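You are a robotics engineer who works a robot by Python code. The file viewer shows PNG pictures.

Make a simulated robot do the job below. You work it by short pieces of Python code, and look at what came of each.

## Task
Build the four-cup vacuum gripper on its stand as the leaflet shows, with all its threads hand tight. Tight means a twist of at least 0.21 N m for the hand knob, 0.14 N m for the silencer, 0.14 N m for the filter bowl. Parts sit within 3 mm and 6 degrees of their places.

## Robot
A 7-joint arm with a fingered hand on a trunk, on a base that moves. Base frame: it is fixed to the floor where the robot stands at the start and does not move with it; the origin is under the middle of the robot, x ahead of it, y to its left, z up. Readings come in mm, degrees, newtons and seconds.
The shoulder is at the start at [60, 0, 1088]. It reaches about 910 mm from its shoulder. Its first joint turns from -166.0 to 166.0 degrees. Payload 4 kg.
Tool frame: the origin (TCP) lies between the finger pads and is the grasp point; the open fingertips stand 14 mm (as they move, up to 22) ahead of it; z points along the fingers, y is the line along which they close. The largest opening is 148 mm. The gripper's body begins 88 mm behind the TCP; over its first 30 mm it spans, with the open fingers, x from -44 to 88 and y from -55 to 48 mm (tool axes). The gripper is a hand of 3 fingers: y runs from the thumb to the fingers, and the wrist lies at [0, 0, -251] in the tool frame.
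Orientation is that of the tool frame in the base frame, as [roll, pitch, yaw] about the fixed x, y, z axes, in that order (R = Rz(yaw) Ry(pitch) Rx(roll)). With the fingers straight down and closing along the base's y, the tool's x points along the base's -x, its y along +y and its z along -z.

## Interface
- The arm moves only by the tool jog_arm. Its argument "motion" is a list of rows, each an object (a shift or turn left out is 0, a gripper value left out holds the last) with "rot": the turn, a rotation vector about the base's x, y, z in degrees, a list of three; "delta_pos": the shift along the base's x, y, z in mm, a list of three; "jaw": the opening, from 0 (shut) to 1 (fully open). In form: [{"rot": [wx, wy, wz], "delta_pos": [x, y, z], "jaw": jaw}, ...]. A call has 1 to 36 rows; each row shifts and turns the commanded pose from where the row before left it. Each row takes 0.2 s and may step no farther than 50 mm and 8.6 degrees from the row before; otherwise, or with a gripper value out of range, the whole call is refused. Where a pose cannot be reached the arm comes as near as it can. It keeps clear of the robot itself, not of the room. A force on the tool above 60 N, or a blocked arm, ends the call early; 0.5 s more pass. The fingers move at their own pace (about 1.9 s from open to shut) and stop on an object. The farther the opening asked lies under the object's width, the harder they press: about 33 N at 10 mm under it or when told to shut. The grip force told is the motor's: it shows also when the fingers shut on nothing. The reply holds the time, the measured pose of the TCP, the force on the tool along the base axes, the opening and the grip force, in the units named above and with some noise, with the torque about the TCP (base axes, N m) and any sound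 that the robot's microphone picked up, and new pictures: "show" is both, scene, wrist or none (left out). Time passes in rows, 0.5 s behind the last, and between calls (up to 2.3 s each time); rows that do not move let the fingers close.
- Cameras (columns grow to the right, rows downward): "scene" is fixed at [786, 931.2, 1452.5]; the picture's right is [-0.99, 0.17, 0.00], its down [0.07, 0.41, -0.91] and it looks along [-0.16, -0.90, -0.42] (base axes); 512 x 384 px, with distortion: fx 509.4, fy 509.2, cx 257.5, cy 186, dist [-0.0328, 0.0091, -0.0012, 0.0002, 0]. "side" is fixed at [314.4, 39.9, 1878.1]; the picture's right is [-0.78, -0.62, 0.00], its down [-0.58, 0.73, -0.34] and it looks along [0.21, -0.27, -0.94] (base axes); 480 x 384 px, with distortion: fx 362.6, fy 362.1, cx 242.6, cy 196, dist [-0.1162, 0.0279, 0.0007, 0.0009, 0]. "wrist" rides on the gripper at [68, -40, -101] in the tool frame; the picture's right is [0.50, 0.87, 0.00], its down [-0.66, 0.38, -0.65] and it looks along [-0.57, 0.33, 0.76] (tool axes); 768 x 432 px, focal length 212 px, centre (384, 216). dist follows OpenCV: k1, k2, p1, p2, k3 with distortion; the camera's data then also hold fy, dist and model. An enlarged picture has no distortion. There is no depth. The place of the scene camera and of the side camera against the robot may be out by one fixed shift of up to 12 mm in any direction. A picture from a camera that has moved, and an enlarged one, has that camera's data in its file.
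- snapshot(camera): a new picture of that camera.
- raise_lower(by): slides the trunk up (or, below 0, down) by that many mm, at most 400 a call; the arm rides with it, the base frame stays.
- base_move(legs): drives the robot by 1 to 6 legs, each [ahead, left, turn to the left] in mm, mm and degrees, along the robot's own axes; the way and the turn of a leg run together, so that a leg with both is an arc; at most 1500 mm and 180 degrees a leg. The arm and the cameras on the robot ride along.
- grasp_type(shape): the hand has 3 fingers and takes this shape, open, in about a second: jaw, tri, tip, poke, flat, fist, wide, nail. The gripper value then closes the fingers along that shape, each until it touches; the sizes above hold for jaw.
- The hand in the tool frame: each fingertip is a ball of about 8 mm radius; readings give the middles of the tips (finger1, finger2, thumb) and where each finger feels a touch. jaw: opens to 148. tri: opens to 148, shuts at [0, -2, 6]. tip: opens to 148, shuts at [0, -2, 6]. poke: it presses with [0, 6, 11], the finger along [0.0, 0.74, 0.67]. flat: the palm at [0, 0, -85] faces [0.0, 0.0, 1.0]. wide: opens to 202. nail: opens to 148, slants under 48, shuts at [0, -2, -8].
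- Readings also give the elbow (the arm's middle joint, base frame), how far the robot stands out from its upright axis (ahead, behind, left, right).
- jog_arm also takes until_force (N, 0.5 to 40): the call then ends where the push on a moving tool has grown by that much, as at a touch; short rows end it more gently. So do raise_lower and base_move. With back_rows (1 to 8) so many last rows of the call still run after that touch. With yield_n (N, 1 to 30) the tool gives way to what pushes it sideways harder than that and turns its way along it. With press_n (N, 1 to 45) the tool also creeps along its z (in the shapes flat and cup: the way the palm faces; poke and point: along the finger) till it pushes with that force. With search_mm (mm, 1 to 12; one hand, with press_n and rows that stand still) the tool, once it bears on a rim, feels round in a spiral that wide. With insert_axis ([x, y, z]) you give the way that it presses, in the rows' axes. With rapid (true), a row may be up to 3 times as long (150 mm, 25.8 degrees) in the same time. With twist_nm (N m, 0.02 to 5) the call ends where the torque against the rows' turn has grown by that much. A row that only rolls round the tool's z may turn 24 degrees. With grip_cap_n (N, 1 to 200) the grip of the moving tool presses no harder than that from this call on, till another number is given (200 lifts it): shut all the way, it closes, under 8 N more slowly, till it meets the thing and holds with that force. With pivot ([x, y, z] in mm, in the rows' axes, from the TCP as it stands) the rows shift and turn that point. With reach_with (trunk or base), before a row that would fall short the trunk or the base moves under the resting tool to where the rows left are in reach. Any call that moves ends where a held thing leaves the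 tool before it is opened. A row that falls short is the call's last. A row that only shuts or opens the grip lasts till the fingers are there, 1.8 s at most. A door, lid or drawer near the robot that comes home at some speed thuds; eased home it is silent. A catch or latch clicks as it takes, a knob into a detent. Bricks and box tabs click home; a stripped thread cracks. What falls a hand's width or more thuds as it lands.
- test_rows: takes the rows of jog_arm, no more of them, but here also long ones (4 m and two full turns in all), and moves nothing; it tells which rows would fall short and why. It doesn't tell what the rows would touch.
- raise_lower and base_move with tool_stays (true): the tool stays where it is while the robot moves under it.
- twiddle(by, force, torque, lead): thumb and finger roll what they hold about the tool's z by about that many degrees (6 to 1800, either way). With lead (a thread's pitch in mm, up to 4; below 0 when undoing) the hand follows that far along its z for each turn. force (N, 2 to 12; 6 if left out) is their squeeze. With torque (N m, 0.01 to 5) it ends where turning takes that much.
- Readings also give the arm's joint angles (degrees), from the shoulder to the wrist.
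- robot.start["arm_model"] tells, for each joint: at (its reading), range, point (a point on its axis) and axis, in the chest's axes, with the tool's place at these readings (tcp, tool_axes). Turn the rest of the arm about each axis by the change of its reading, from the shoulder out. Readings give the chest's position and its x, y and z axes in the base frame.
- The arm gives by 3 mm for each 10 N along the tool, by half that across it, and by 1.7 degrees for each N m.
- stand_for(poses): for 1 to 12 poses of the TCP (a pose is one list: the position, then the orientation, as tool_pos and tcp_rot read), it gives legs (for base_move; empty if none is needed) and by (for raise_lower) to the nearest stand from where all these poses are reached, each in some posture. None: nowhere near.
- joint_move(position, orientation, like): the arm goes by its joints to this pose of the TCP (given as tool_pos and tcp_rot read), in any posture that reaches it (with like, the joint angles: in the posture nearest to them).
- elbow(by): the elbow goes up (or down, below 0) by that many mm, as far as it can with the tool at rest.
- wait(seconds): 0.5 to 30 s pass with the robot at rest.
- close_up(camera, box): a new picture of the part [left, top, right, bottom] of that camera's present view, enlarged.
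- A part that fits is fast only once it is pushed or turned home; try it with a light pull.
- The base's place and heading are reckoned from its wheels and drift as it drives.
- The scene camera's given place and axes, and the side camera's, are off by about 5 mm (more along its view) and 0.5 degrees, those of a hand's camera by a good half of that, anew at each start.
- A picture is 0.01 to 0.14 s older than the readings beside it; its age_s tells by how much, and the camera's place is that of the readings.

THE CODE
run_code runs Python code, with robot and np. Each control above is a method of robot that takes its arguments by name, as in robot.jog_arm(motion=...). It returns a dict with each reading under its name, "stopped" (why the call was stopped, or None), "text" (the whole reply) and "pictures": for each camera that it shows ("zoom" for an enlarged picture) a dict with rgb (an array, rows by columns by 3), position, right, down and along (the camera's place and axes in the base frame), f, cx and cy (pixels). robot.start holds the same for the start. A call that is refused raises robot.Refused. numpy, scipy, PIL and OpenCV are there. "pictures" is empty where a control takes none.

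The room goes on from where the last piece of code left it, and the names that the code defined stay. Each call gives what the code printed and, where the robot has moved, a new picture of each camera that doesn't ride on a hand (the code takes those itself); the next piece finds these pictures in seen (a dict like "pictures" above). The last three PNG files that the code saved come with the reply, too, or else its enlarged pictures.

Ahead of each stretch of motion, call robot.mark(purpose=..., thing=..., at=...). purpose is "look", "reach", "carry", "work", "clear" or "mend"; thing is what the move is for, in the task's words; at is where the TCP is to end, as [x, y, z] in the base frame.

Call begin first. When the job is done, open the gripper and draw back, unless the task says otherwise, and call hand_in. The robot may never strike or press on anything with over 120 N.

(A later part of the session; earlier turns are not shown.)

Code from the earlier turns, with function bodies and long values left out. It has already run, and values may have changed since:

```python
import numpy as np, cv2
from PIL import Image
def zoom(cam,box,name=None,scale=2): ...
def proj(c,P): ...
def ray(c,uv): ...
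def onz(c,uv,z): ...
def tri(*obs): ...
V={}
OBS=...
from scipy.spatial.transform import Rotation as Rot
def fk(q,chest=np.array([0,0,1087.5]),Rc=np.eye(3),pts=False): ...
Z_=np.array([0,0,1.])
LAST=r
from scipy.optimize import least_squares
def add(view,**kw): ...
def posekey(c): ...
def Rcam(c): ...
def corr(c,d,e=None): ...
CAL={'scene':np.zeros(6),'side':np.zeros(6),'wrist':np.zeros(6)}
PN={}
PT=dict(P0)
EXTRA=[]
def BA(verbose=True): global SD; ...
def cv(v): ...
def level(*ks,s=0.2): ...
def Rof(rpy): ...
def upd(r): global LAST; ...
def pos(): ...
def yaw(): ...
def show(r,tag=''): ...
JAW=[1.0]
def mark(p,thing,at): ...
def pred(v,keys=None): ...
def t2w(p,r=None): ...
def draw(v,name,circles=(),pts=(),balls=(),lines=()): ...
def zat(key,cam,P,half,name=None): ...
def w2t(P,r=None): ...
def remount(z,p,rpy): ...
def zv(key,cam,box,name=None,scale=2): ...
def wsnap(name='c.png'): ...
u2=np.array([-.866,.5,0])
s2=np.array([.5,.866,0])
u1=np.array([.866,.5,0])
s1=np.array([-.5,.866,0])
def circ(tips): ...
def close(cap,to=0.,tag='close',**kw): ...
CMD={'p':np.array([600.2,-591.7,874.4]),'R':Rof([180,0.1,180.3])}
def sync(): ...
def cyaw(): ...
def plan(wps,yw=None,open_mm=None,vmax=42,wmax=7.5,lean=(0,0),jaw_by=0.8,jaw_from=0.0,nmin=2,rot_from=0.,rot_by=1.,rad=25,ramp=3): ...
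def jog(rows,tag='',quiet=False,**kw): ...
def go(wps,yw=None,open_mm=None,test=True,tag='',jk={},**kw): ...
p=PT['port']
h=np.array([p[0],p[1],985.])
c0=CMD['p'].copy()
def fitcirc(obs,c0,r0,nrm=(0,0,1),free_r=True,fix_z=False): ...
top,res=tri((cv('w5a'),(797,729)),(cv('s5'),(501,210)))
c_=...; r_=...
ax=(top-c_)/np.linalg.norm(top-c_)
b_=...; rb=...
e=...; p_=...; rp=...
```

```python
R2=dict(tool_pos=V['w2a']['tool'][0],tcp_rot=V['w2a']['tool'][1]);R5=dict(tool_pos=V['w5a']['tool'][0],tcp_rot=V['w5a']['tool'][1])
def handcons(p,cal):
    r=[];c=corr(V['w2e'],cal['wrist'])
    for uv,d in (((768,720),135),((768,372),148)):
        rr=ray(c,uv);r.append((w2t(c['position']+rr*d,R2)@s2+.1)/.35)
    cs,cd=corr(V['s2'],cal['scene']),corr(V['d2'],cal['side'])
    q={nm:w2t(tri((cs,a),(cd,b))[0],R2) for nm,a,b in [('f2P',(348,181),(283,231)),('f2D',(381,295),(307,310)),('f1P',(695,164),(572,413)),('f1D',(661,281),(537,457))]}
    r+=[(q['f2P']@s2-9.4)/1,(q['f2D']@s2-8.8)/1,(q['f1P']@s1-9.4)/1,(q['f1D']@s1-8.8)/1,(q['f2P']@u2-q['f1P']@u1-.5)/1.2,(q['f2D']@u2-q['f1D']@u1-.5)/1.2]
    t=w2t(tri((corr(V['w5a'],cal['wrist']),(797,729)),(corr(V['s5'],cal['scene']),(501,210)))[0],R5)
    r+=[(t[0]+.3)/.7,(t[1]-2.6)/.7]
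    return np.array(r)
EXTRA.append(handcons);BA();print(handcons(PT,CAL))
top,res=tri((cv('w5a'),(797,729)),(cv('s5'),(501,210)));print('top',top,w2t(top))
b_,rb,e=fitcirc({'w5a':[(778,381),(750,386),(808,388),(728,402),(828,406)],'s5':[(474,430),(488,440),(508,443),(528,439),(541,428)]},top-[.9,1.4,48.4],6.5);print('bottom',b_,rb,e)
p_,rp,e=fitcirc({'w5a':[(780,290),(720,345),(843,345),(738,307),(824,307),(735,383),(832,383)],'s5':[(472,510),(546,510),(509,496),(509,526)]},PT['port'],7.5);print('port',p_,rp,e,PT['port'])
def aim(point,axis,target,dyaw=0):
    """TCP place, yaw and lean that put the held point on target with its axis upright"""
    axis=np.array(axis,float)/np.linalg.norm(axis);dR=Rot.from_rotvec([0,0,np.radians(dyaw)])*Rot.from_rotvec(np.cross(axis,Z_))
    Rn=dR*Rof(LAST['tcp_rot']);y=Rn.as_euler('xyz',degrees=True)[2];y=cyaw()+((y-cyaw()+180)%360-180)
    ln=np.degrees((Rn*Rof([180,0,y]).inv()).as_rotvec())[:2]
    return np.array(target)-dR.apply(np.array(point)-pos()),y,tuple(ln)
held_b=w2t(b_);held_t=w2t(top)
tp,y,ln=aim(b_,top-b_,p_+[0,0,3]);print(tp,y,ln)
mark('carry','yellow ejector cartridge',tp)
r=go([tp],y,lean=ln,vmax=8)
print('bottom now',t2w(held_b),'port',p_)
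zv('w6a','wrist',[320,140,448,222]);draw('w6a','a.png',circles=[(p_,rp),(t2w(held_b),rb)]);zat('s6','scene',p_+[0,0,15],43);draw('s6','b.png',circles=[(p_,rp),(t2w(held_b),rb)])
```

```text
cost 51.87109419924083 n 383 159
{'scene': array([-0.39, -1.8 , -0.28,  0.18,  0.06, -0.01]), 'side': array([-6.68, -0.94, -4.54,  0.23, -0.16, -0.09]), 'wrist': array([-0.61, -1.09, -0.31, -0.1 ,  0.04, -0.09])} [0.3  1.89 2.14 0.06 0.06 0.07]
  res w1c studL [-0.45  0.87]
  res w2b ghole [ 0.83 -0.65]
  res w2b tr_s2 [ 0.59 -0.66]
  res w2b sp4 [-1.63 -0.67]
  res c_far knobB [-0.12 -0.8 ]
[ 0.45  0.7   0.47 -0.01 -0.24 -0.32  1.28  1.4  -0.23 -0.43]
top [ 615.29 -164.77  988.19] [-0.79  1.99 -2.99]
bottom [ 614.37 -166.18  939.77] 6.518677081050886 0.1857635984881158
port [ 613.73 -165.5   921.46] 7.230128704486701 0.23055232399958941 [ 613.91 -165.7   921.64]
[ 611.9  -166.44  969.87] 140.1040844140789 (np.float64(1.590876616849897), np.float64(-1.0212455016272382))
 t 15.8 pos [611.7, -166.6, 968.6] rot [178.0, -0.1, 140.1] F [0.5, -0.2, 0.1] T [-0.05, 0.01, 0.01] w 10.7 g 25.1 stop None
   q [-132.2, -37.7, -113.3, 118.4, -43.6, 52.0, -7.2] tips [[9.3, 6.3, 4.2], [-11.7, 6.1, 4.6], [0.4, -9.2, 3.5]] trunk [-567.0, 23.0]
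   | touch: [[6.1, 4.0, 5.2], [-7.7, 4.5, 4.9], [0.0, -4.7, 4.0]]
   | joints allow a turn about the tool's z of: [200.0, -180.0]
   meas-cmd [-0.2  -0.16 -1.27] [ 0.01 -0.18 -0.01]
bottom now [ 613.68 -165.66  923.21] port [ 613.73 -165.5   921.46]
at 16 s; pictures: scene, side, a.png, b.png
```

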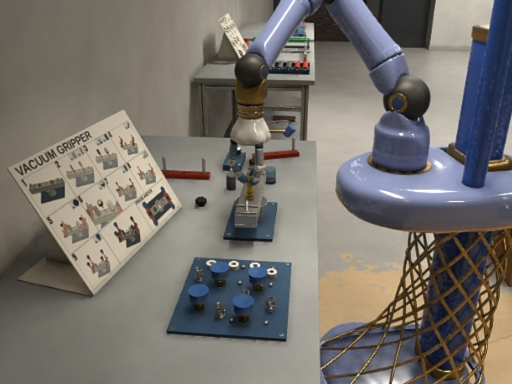

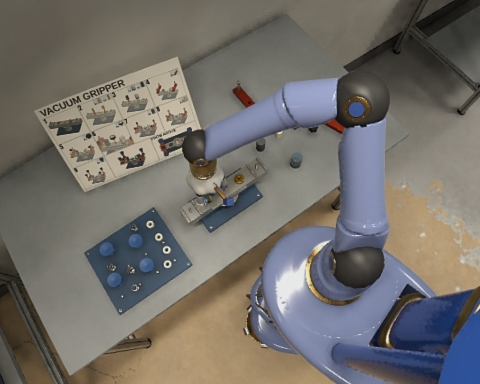

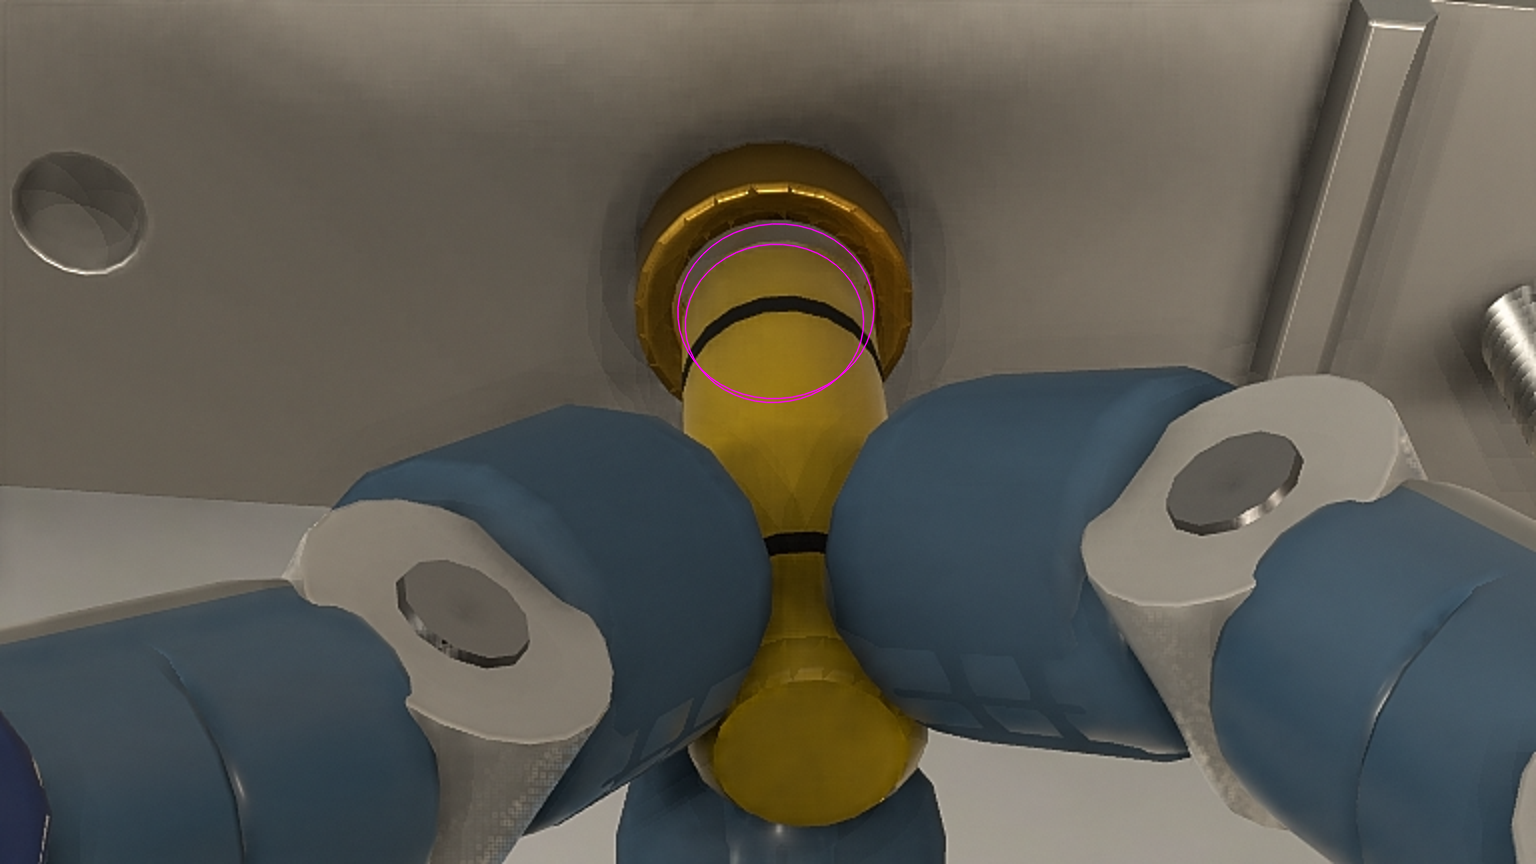

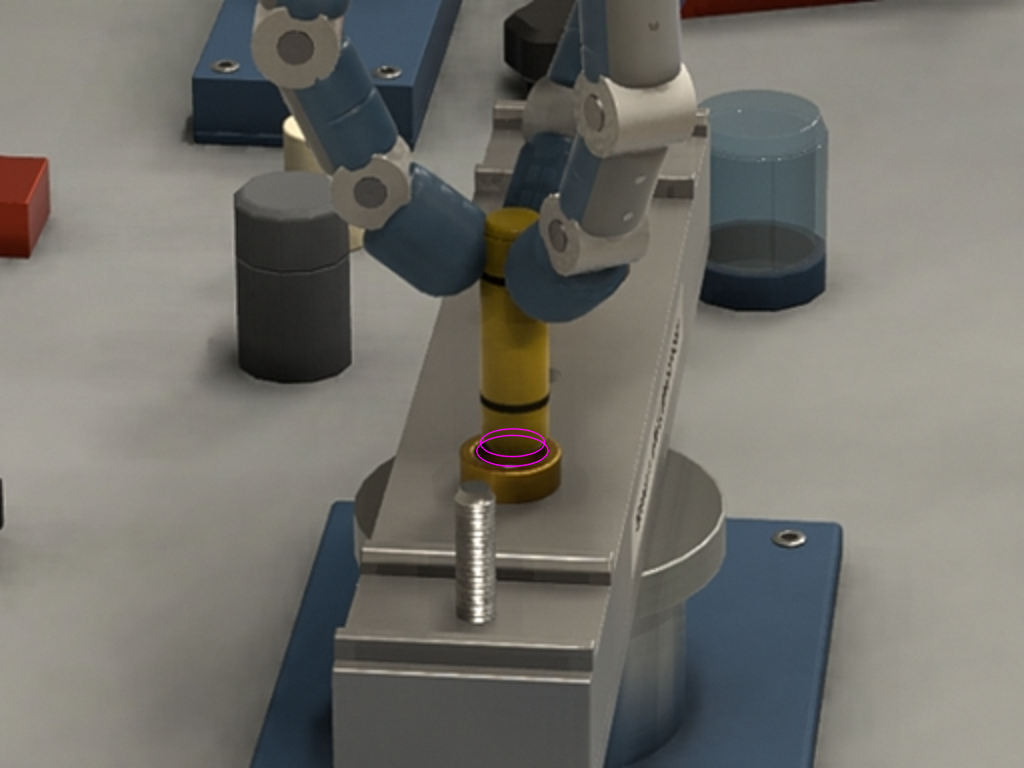

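```python
def down(dist,force=5,step=4,side=(0,0),tag='down',**kw):
    n=int(np.ceil(dist/step));rows=[{'delta_pos':[0,0,-dist/n]} for i in range(n)]
    rows[0]['delta_pos'][0]=float(side[0]);rows[0]['delta_pos'][1]=float(side[1])
    return jog(rows,tag,until_force=force,**kw)
mark('work','yellow ejector cartridge',CMD['p']+[0.6,-0.4,-33])
rows=[{'delta_pos':[0.6,-0.4,-0.5]}]+[{'delta_pos':[0,0,-3]} for i in range(11)]
r=jog(rows,'insert',until_force=6)
print('bottom now',t2w(held_b),'port',p_)
zv('w7a','wrist',[320,140,448,222],'a.png');zat('s7','scene',p_+[0,0,15],43,'b.png')
```

```text
insert t 18.6 pos [611.7, -168.1, 937.0] rot [178.0, -0.1, 140.1] F [0.4, -0.2, 0.4] T [-0.01, 0.0, -0.02] w 10.7 g 24.7 stop None
   q [-135.9, -40.1, -118.7, 119.6, -47.4, 47.8, -4.7] tips [[9.3, 6.3, 4.2], [-11.7, 6.1, 4.6], [0.4, -9.2, 3.5]] trunk [-567.0, 23.0]
   | touch: [[6.0, 4.0, 5.0], [-7.8, 5.2, 4.7], [0.6, -4.8, 5.6]]
   | joints allow a turn about the tool's z of: [200.0, -180.0]
   meas-cmd [-0.8  -1.26  0.63] [ 0.01 -0.18 -0.01]
bottom now [ 613.68 -167.16  891.61] port [ 613.73 -165.5   921.46]
at 19 s; pictures: scene, side, a.png, b.png
```

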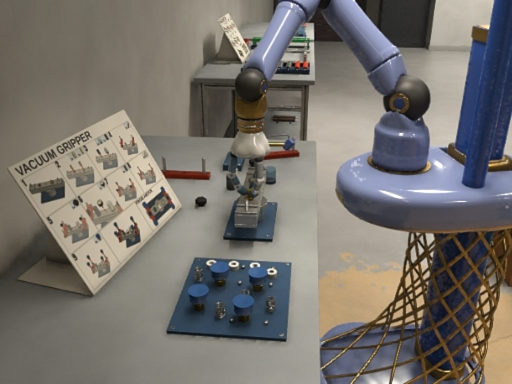

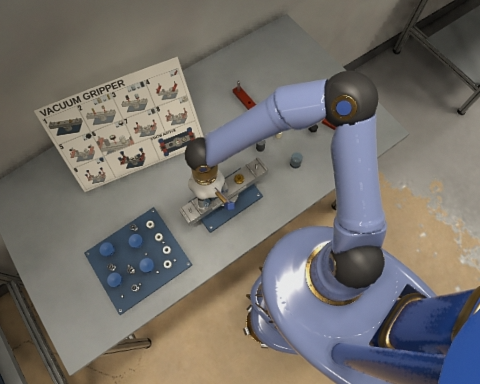

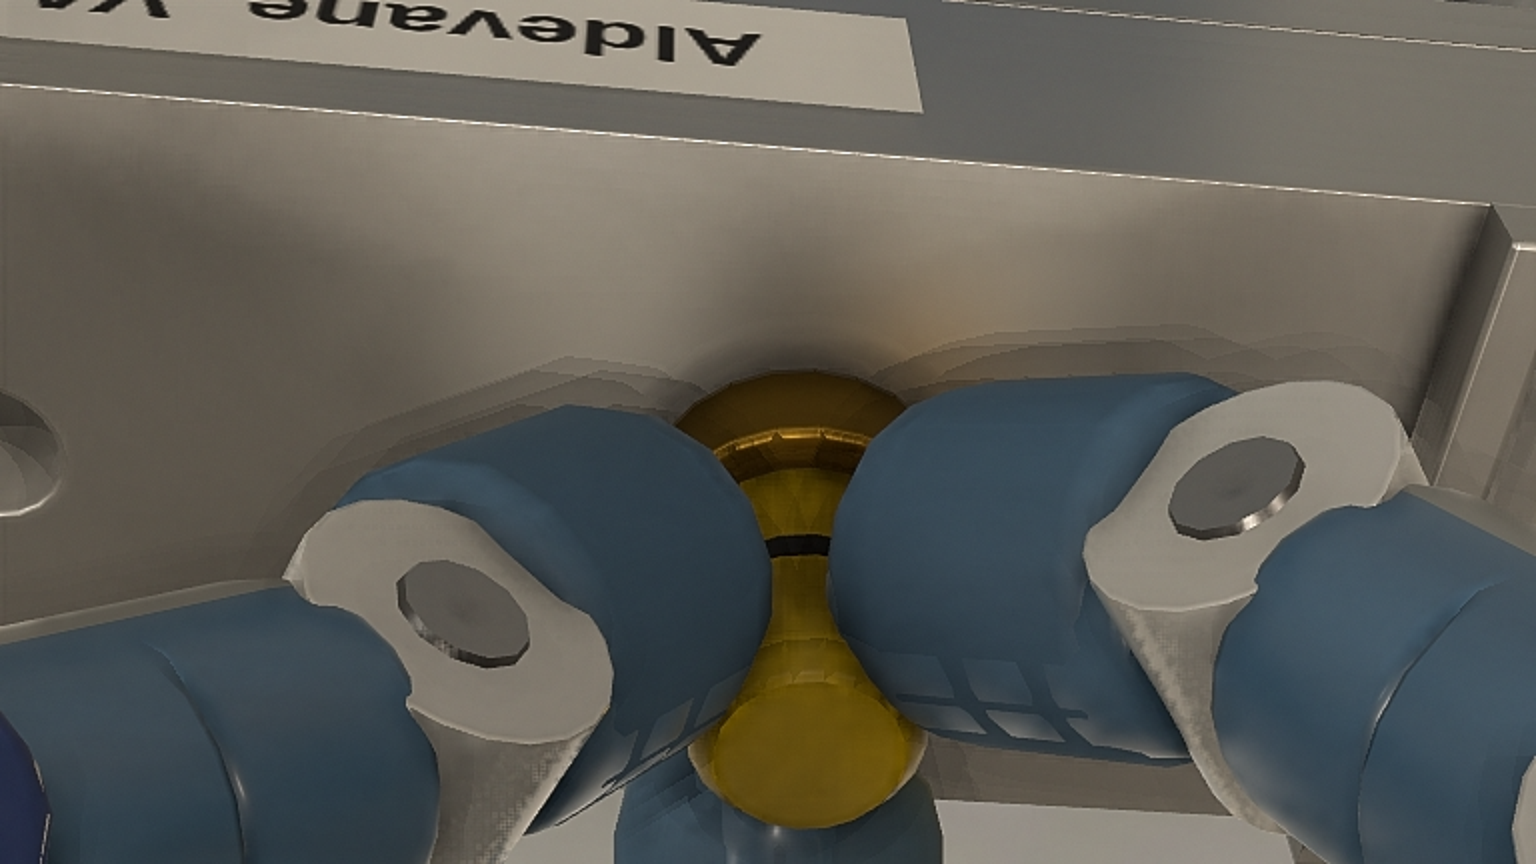

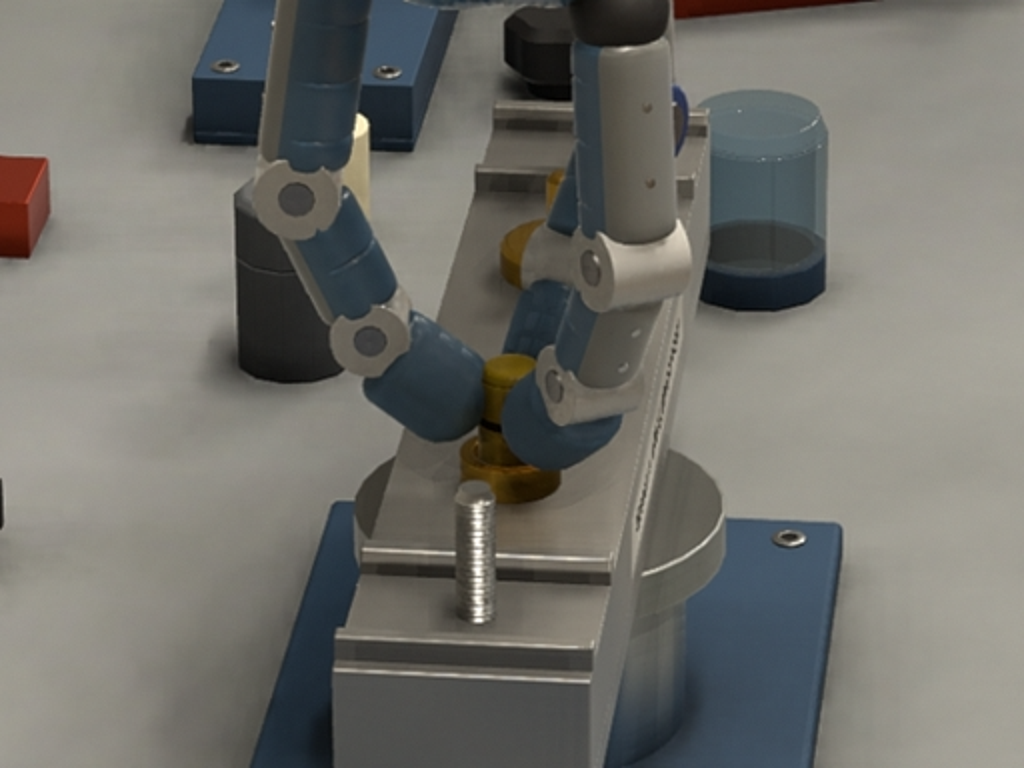

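```python
draw('w7a','c.png',circles=[(p_,rp),(p_,10.3),(p_-[0,0,7],10.3),(PT['ghole'],4.6)])
mark('work','yellow ejector cartridge',CMD['p']+[0,0,-2])
r=down(6,force=10,step=1)
print('bottom now',t2w(held_b),'top',t2w(held_t))
zv('w8a','wrist',[320,140,448,222],'a.png');zat('s8','scene',p_+[0,0,15],43,'b.png')
```

```text
down t 20.3 pos [611.9, -168.1, 936.8] rot [178.0, -0.1, 140.1] F [0.4, -0.7, 2.8] T [-0.01, 0.02, 0.02] w 10.8 g 25.1 stop stopped in row 6: the force on the tool changed by as much as was asked; the commanded pose now lies on the row's line, as far along as the tool got
   q [-135.9, -40.2, -118.6, 119.6, -47.5, 47.8, -4.7] tips [[9.3, 6.3, 4.2], [-11.7, 6.1, 4.6], [0.4, -9.2, 3.5]] trunk [-567.0, 23.0]
   | touch: [[5.5, 4.4, 4.3], [-6.7, 4.7, 5.4], [-0.2, -5.4, 4.4]]
   | joints allow a turn about the tool's z of: [200.0, -180.0]
   | stopped in row 6: the force on the tool changed by as much as was asked; the commanded pose now lies on the row's line, as far along as the tool got
   meas-cmd [0. 0. 0.] [0. 0. 0.]
bottom now [ 613.88 -167.16  891.41] top [ 613.72 -167.16  939.86]
at 20 s; pictures: scene, side, c.png, a.png, b.png
```

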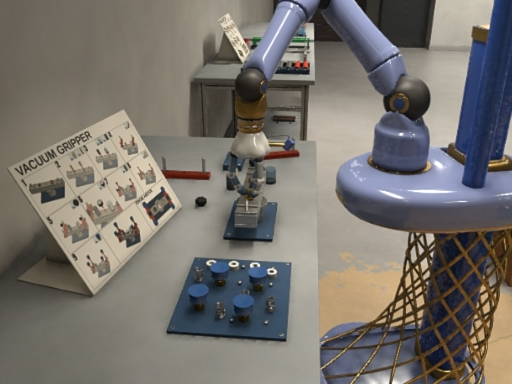

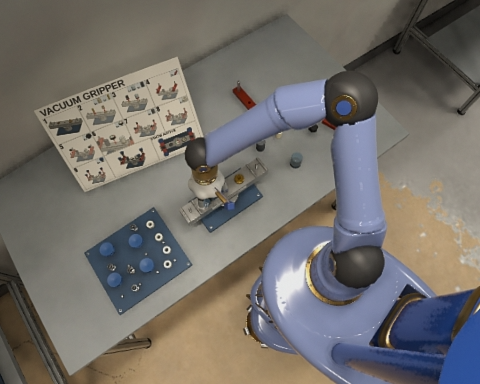

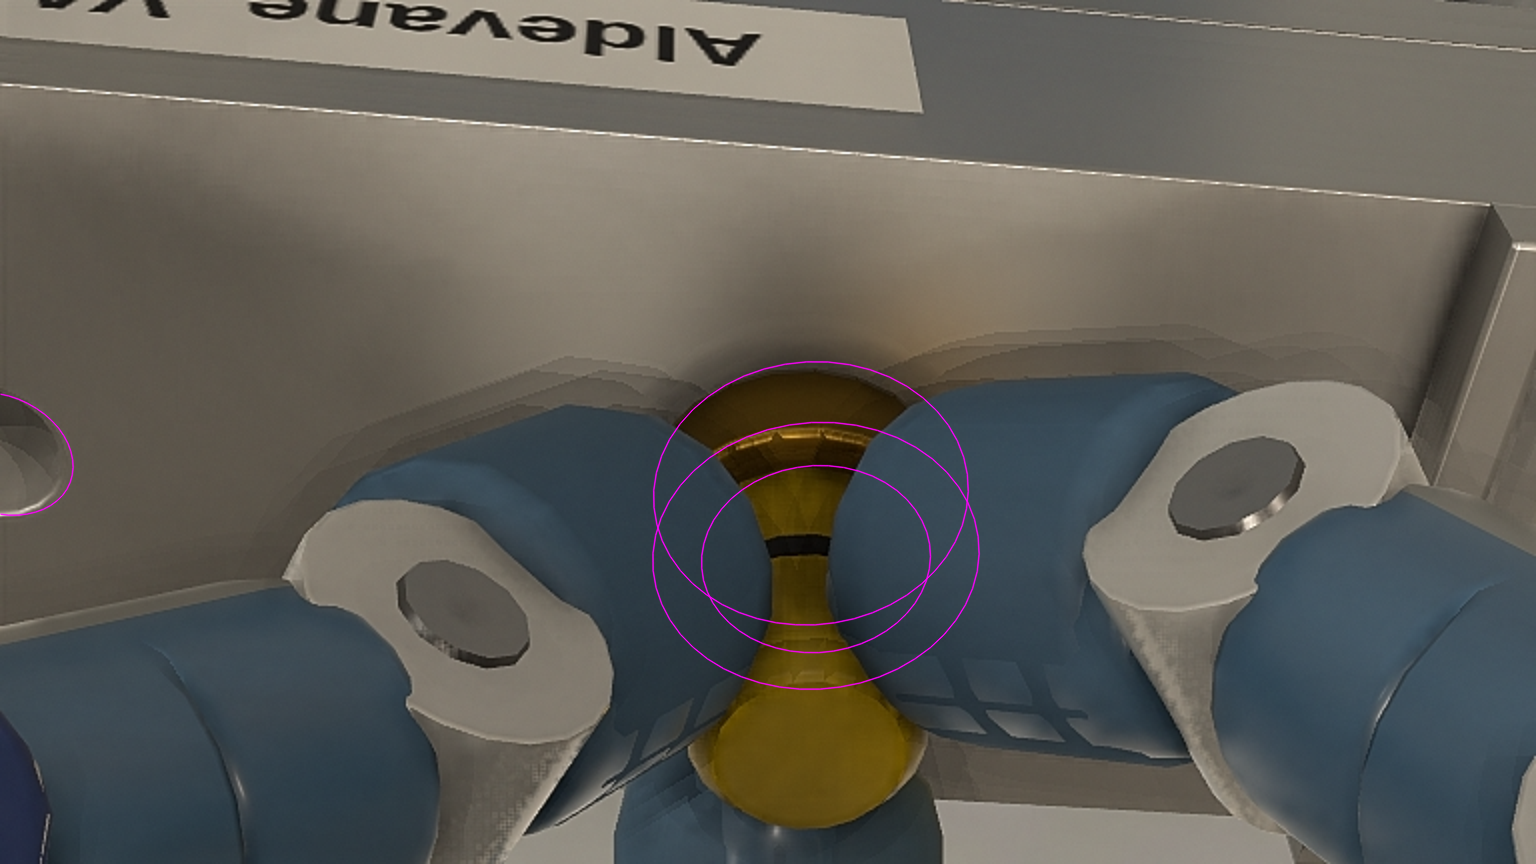

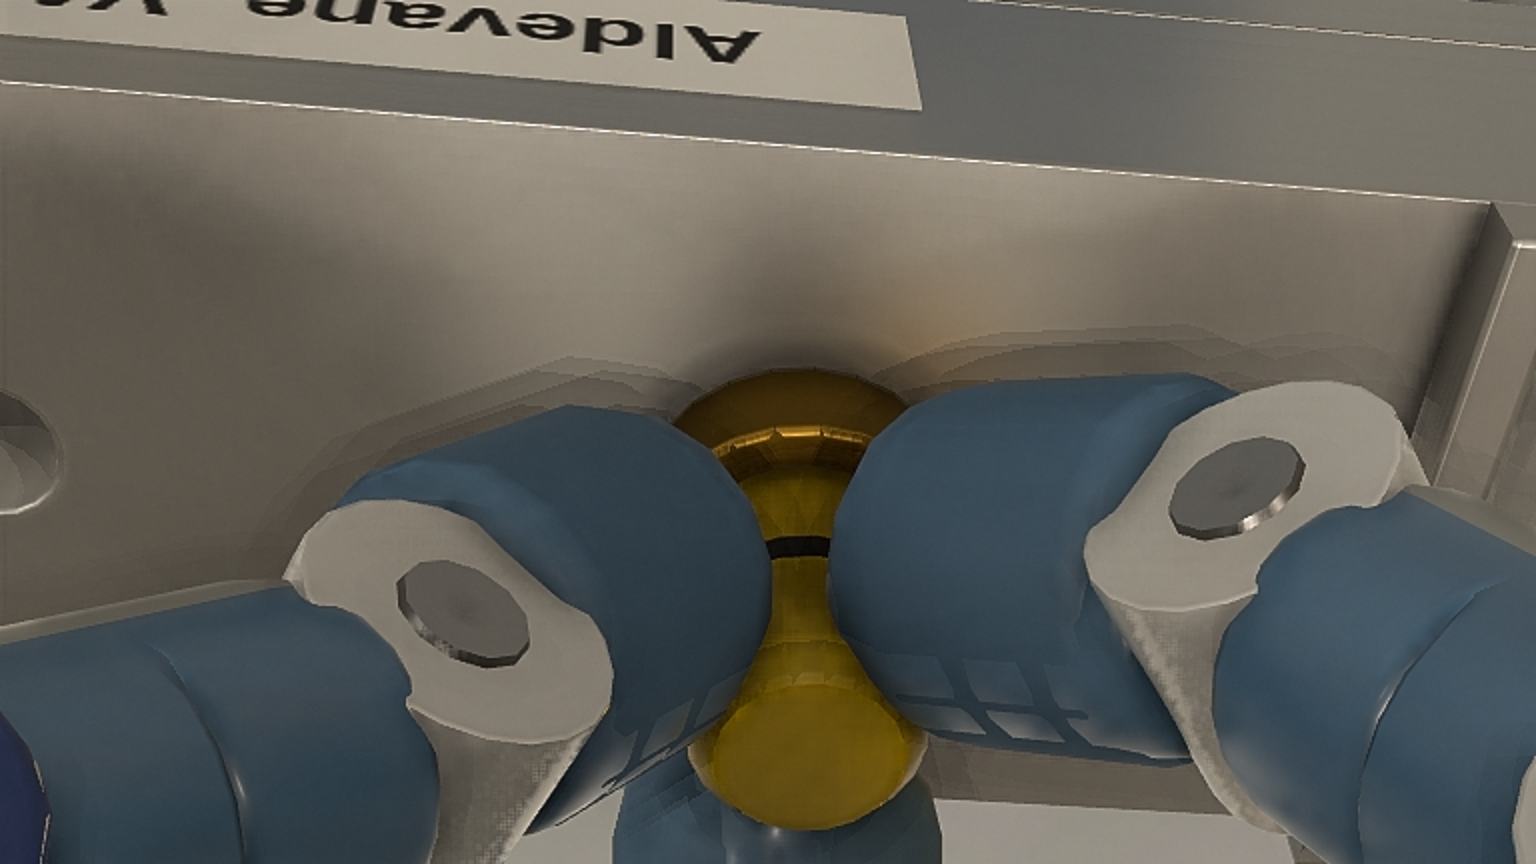

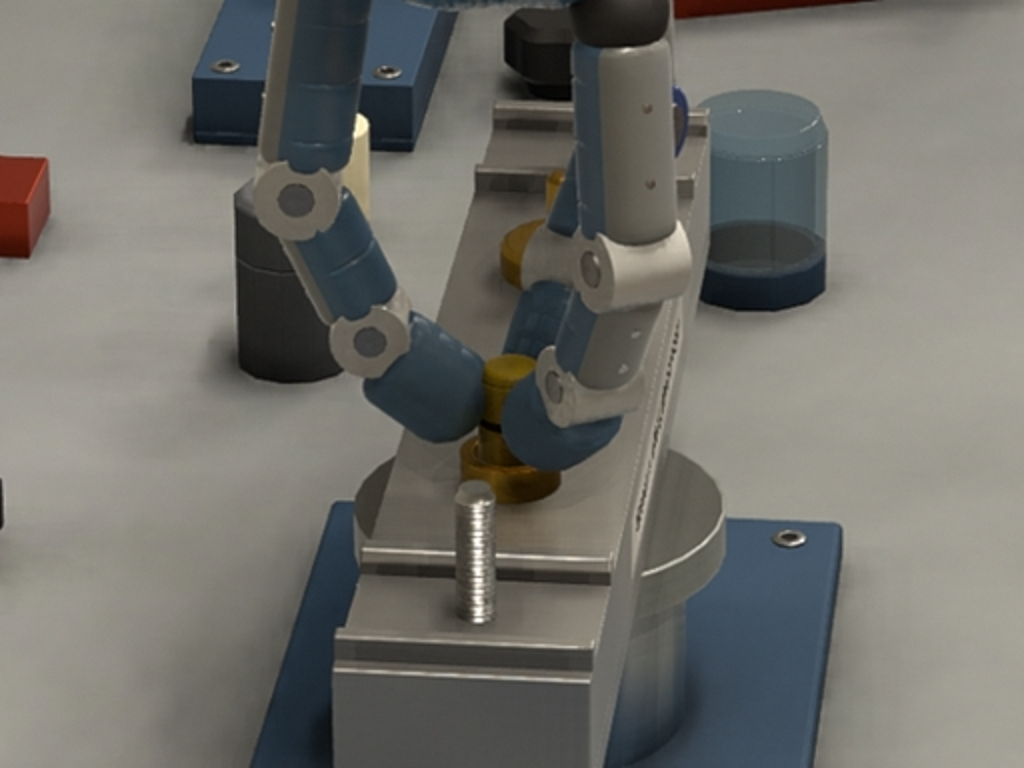

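```python
for v in ('w1a','w2a','w3a','w5a'):
    d=PN[posekey(V[v])];print(v,Rcam(V[v])@d[:3],Rcam(V[v])@d[3:],'given-meas',V[v]['given']['position']-V[v]['position'])
for v in ('w4a','w6a','w7a','w8a'): print(v,'given-meas',V[v]['given']['position']-V[v]['position'])
mark('work','yellow ejector cartridge',pos())
r=jog([{}]*0+[{'delta_pos':[0,0,0]}]*6,'press',press_n=20)
zat('s9','scene',p_+[0,0,15],43,'b.png')
```

```text
w1a [-0.42 -0.22  0.4 ] [0.03 0.04 0.03] given-meas [-0.31 -1.71  1.15]
w2a [ 0.24  0.81 -0.22] [-0.02  0.    0.03] given-meas [-0.17  0.64 -0.72]
w3a [-0.5  -0.12  0.03] [0.   0.02 0.  ] given-meas [-0.53 -1.74  0.62]
w5a [ 0.26 -0.4  -0.22] [-0.04 -0.05 -0.04] given-meas [ 0.1  -0.59 -0.37]
w4a given-meas [-0.63 -1.74  0.62]
w6a given-meas [-0.06 -0.45  1.22]
w7a given-meas [0.54 0.55 0.02]
w8a given-meas [0.54 0.55 0.02]
press t 21.6 pos [613.7, -168.2, 936.1] rot [178.0, -0.1, 140.1] F [0.6, -0.8, 18.2] T [0.02, -0.05, -0.03] w 12.3 g 24.7 stop None
   q [-136.1, -40.4, -118.9, 119.6, -47.9, 47.5, -4.4] tips [[9.3, 6.3, 4.2], [-11.7, 6.1, 4.6], [0.4, -9.2, 3.5]] trunk [-567.0, 23.0]
   | mean force: [-0.18, -1.01, 15.78]
   | touch: [[5.6, 4.2, 4.4], [-6.6, 4.2, 5.0], [0.3, -5.2, 3.9]]
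   | joints allow a turn about the tool's z of: [190.0, -180.0]
   meas-cmd [0. 0. 0.] [0. 0. 0.]
at 22 s; pictures: scene, side, b.png
```

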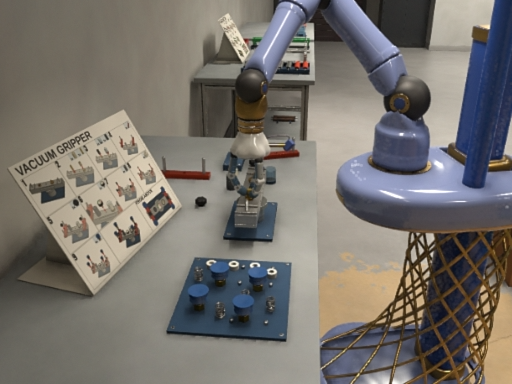

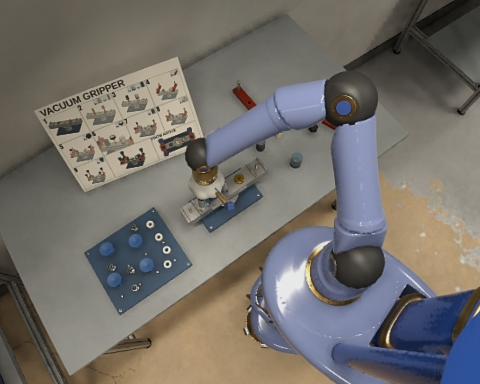

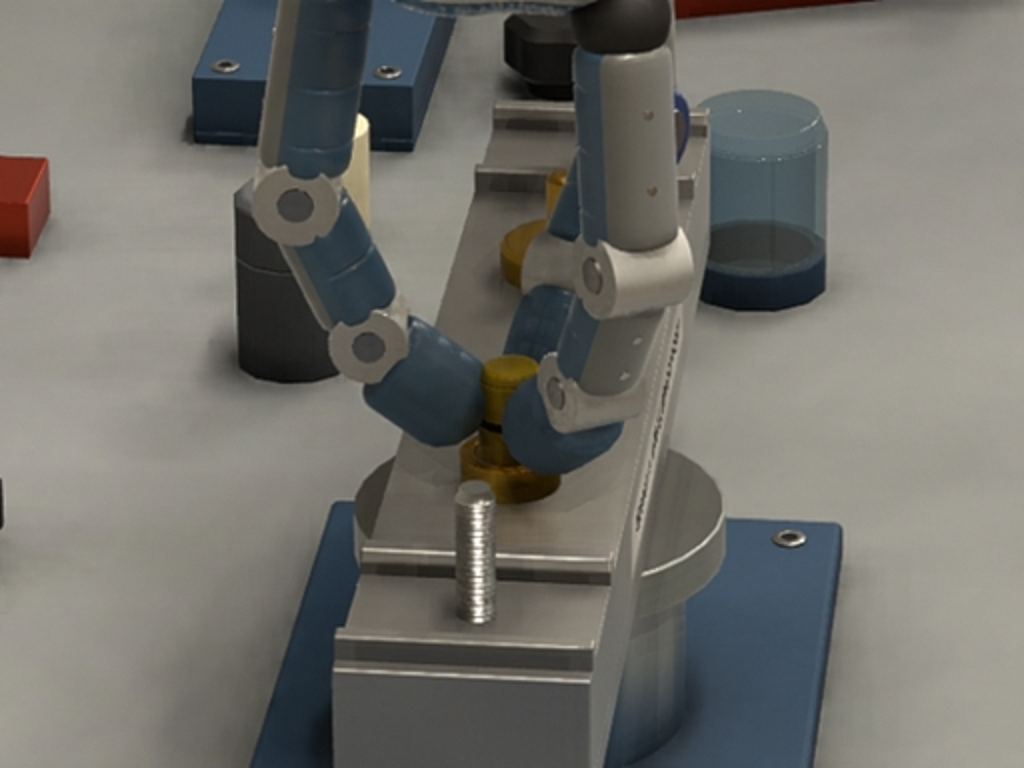

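```python
PZ={'w1':([330.77,-479.9,1235.4],[-179.9,0,179.7]),'w2':([598.7,-592.7,946.16],[180,0,180.]),'w3':([600.2,-591.7,874.4],[180,0.1,180.3]),'w5':([614.15,-166.25,985.],[180,0,140.])}
old={v:V[v]['tool'] for v in V if V[v]['cam']=='wrist'}
for v in V:
    if v[:2] in PZ: remount(V[v],*PZ[v[:2]])
R2=dict(tool_pos=PZ['w2'][0],tcp_rot=PZ['w2'][1]);R5=dict(tool_pos=PZ['w5'][0],tcp_rot=PZ['w5'][1])
PN.clear();BA();print(handcons(PT,CAL))
for v in ('w1a','w2a','w3a','w5a'):
    d=PN[posekey(V[v])];print(v,Rcam(V[v])@d[:3],Rcam(V[v])@d[3:])
for k in ('port','studL','studR','ghole','spig','elem','sil','bowl'): print(k,PT[k],SD[k])
```

```text
cost 55.332124307485905 n 383 159
{'scene': array([-0.04, -1.62, -0.08,  0.18,  0.  , -0.01]), 'side': array([-6.84, -0.77, -3.9 ,  0.27, -0.18, -0.13]), 'wrist': array([-0.59, -1.06, -0.26, -0.09,  0.  , -0.11])} [0.3  1.88 2.14 0.06 0.06 0.07]
  res w1c studL [-0.53  0.84]
  res w2b ghole [ 0.82 -0.53]
  res w2b sp4 [-1.95 -0.5 ]
[ 0.35  0.53  0.41 -0.01 -0.25 -0.41  0.67  0.73 -0.25 -0.47]
w1a [-0.05 -0.19  0.28] [0.06 0.   0.08]
w2a [-0.32  0.86 -0.03] [ 0.02  0.08 -0.19]
w3a [-0.17 -0.2  -0.01] [-0.01  0.01 -0.  ]
w5a [ 0.18 -0.16 -0.26] [-0.07 -0.03  0.1 ]
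port [ 614.63 -165.82  921.37] [0.52 0.44 2.83]
studL [ 631.11 -108.29  941.26] [0.57 0.47 2.82]
studR [ 569.52 -329.59  941.29] [0.43 0.4  2.82]
ghole [ 601.28 -215.86  914.24] [0.49 0.41 2.83]
spig [ 586.2  -269.06  936.59] [0.45 0.4  2.82]
elem [ 609.7  -503.19  854.25] [0.41 0.4  2.84]
sil [ 627.88 -429.28  867.67] [0.43 0.44 2.85]
bowl [ 504.91 -456.01  868.42] [0.48 0.45 2.86]
at 22 s; pictures: none, as the robot has not moved
```

```python
for v in V:
    if v[:2] in PZ: remount(V[v],np.array(PZ[v[:2]][0])*.7+.3*(old[v][0]+[.5,.35,0]),old[v][1])
R2=dict(tool_pos=V['w2a']['tool'][0],tcp_rot=V['w2a']['tool'][1]);R5=dict(tool_pos=V['w5a']['tool'][0],tcp_rot=V['w5a']['tool'][1])
PN.clear();BA()
OFF=np.array([-.5,-.35,0.])
def mpos(): return np.array(LAST['tool_pos'],float)
def pos():
    d=mpos()-OFF-CMD['p']
    return CMD['p']+.3*d if np.linalg.norm(d)<3 else np.r_[CMD['p'][:2]+.3*d[:2],mpos()[2]] if np.linalg.norm(d[:2])<3 else mpos()-OFF
def now(): return dict(tool_pos=pos(),tcp_rot=LAST['tcp_rot'])
def t2w(p,r=None):
    r=r or now(); return np.array(r['tool_pos'])+Rof(r['tcp_rot']).apply(p)
def w2t(P,r=None):
    r=r or now(); return Rof(r['tcp_rot']).inv().apply(np.array(P)-np.array(r['tool_pos']))
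def sync(full=False):
    m=mpos()-OFF
    if full or np.linalg.norm((m-CMD['p'])[:2])>3: CMD['p']=m
    else: CMD['p']=np.r_[CMD['p'][:2],m[2]]
    if full or np.degrees((Rof(LAST['tcp_rot'])*CMD['R'].inv()).magnitude())>1: CMD['R']=Rof(LAST['tcp_rot'])
def zv(key,cam,box,name=None,scale=2):
    z=zoom(cam,box,name,scale); z=dict(z)
    z['f']*=scale; z['cx']*=scale; z['cy']*=scale; z['cam']=cam; z['scale']=scale
    if cam=='wrist': remount(z,pos(),LAST['tcp_rot'])
    V[key]=z; return z
def wsnap(name='c.png'):
    w=dict(robot.snapshot(camera='wrist')['pictures']['wrist']);w['cam']='wrist';remount(w,pos(),LAST['tcp_rot'])
    if name: Image.fromarray(w['rgb']).resize((1536,864),Image.BICUBIC).save(name)
    return w
_jog=jog
def jog(rows,tag='',quiet=False,**kw):
    r=_jog(rows,tag,True,**kw)
    if not quiet: show(r,tag);print('   cmd',CMD['p'],'meas-cmd',mpos()-OFF-CMD['p'],np.degrees((Rof(r['tcp_rot'])*CMD['R'].inv()).as_rotvec()))
    return r
CMD['p']=np.array([612.5,-166.84,936.1-4.5]);CMD['R']=Rof([178.0,0.05,140.1])
mark('clear','yellow ejector cartridge',[612.5,-166.8,975])
JAW[0]=12/148
r=jog([{'delta_pos':[0,0,3],'jaw':16/148},{'delta_pos':[0,0,2],'jaw':26/148},{'delta_pos':[0,0,6],'jaw':32/148},{'delta_pos':[0,0,14]},{'delta_pos':[0,0,16]}],'release')
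zat('s10','scene',p_+[0,0,15],43,'b.png');zat('w10','wrist',p_+[0,0,10],64,'a.png')
```

```text
cost 47.645164632214765 n 383 159
{'scene': array([-0.5 , -1.68, -0.42,  0.18,  0.03, -0.02]), 'side': array([-6.99, -1.25, -4.18,  0.24, -0.18, -0.12]), 'wrist': array([-0.68, -1.07, -0.24, -0.11,  0.05, -0.12])} [0.3  1.88 2.14 0.06 0.06 0.07]
  res w1c studL [-0.54  0.86]
  res w2b ghole [ 0.87 -0.64]
  res w2b tr_s2 [ 0.58 -0.67]
  res w2b sp4 [-1.64 -0.67]
release t 23.1 pos [612.4, -166.8, 970.4] rot [178.1, -0.2, 140.1] F [0.6, -0.2, 0.3] T [0.0, 0.02, -0.02] w 34.2 g 0.1 stop None
   q [-132.2, -37.4, -113.4, 118.4, -43.3, 51.9, -7.5] tips [[20.0, 11.8, 6.0], [-21.1, 12.1, 5.3], [-0.6, -23.1, 5.2]] trunk [-567.0, 23.0]
   | joints allow a turn about the tool's z of: [200.0, -180.0]
   cmd [ 612.5  -166.84  972.6 ] meas-cmd [ 0.4   0.39 -2.2 ] [0.08 0.26 0.  ]
at 23 s; pictures: scene, side, b.png, a.png
```

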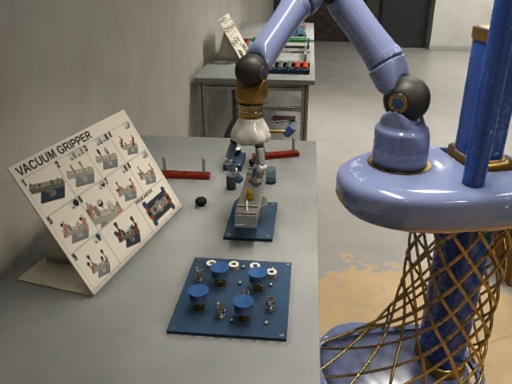

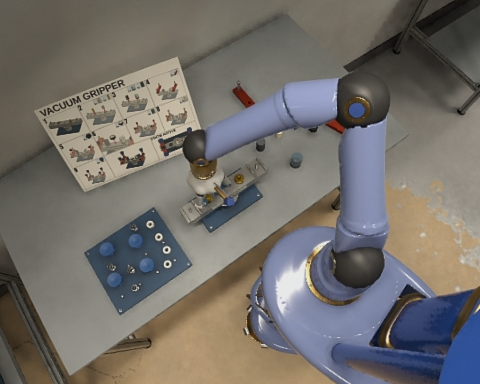

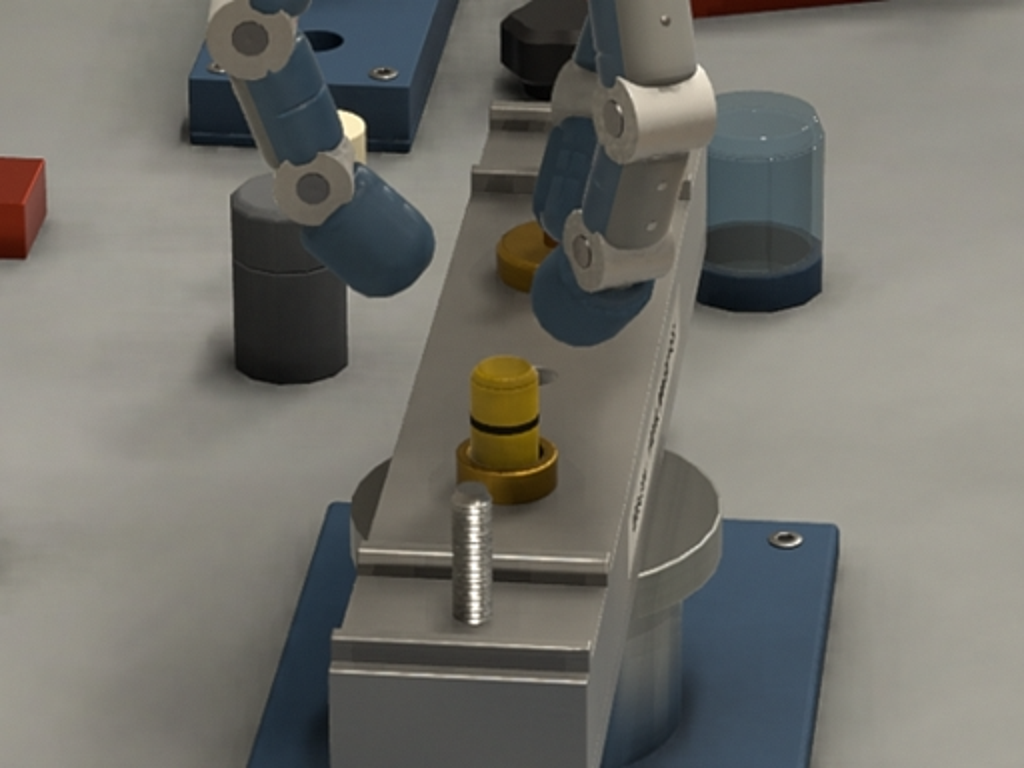

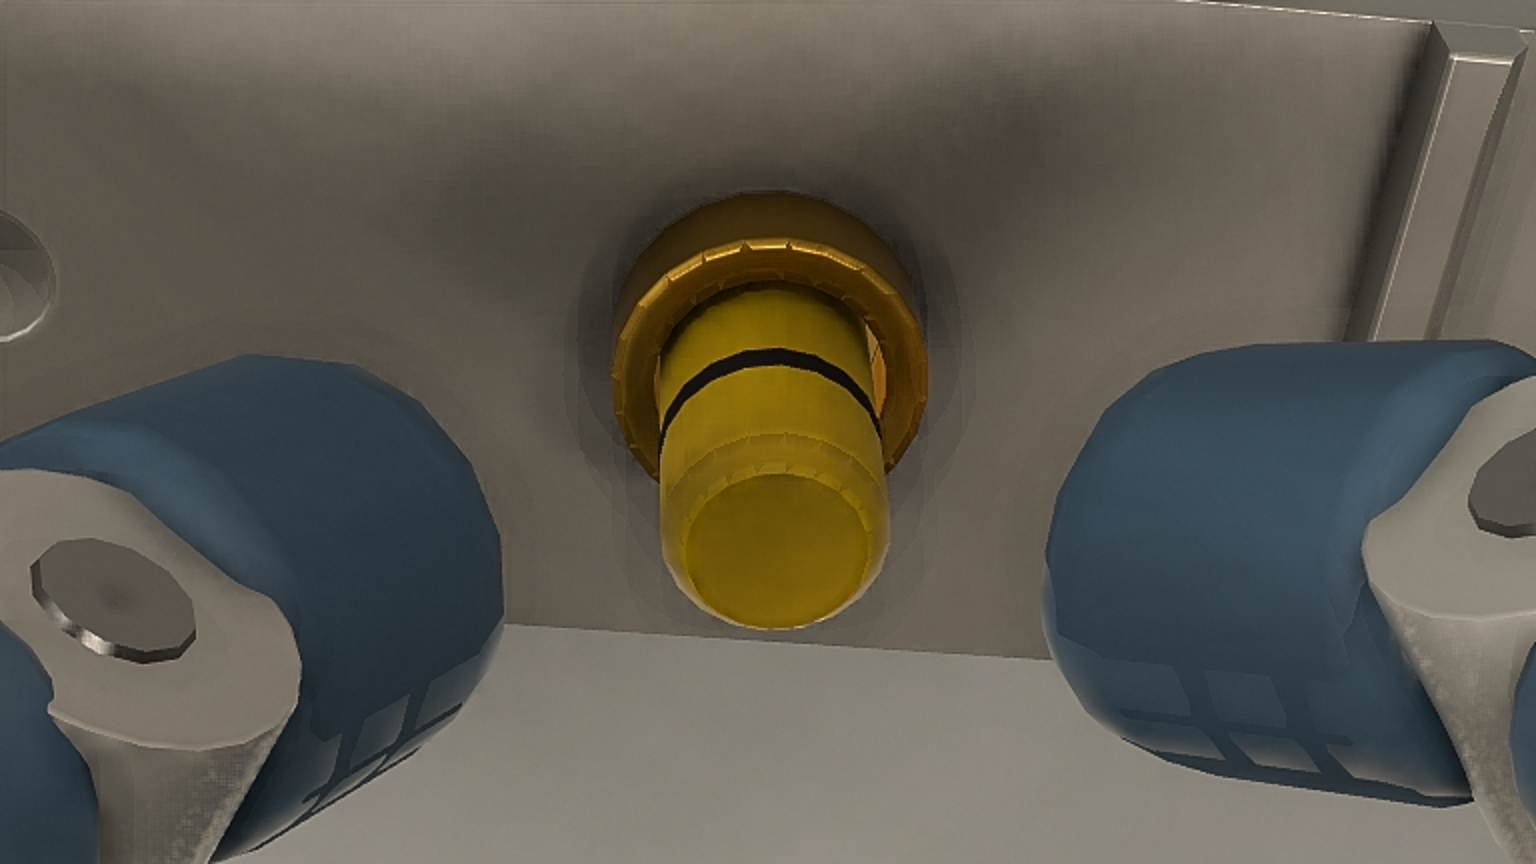

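```python
CMD['p'][2]=970.6
def over(P,yw,dz,bias=(-0.2,1.0)):
    return np.array(P)+[0,0,dz]-Rof([180,0,yw]).apply([bias[0],bias[1],0])
e=PT['elem'];h=over(e,140,32)
mark('reach','filter element',h)
r=go([[615,-200,990],[612,-400,985],h+[0,10,45],h],140,42)
zat('w11','wrist',e,100);draw('w11','a.png',circles=[(e,11),(e,4.3)],pts=[PT[k] for k in ('sil','blk_s1','blk_s2')])
zat('s11','scene',e+[0,0,10],43);draw('s11','b.png',circles=[(e,11)],pts=[t2w(t) for t in LAST['fingertips']])
```

```text
t 26.1 pos [608.7, -505.1, 886.0] rot [179.8, -0.2, 140.1] F [-0.6, 0.9, -0.3] T [0.0, -0.01, 0.01] w 42.7 g 0.0 stop None
   q [-105.5, -57.5, -124.7, 96.7, -55.1, 57.3, -49.0] tips [[24.8, 14.1, 6.5], [-24.9, 14.3, 5.9], [-0.4, -29.0, 5.9]] trunk [-567.0, 23.0]
   | joints allow a turn about the tool's z of: [230.0, -130.0]
   cmd [ 608.78 -503.67  886.35] meas-cmd [ 0.42 -1.08 -0.35] [0.28 0.02 0.1 ]
at 26 s; pictures: scene, side, a.png, b.png
```

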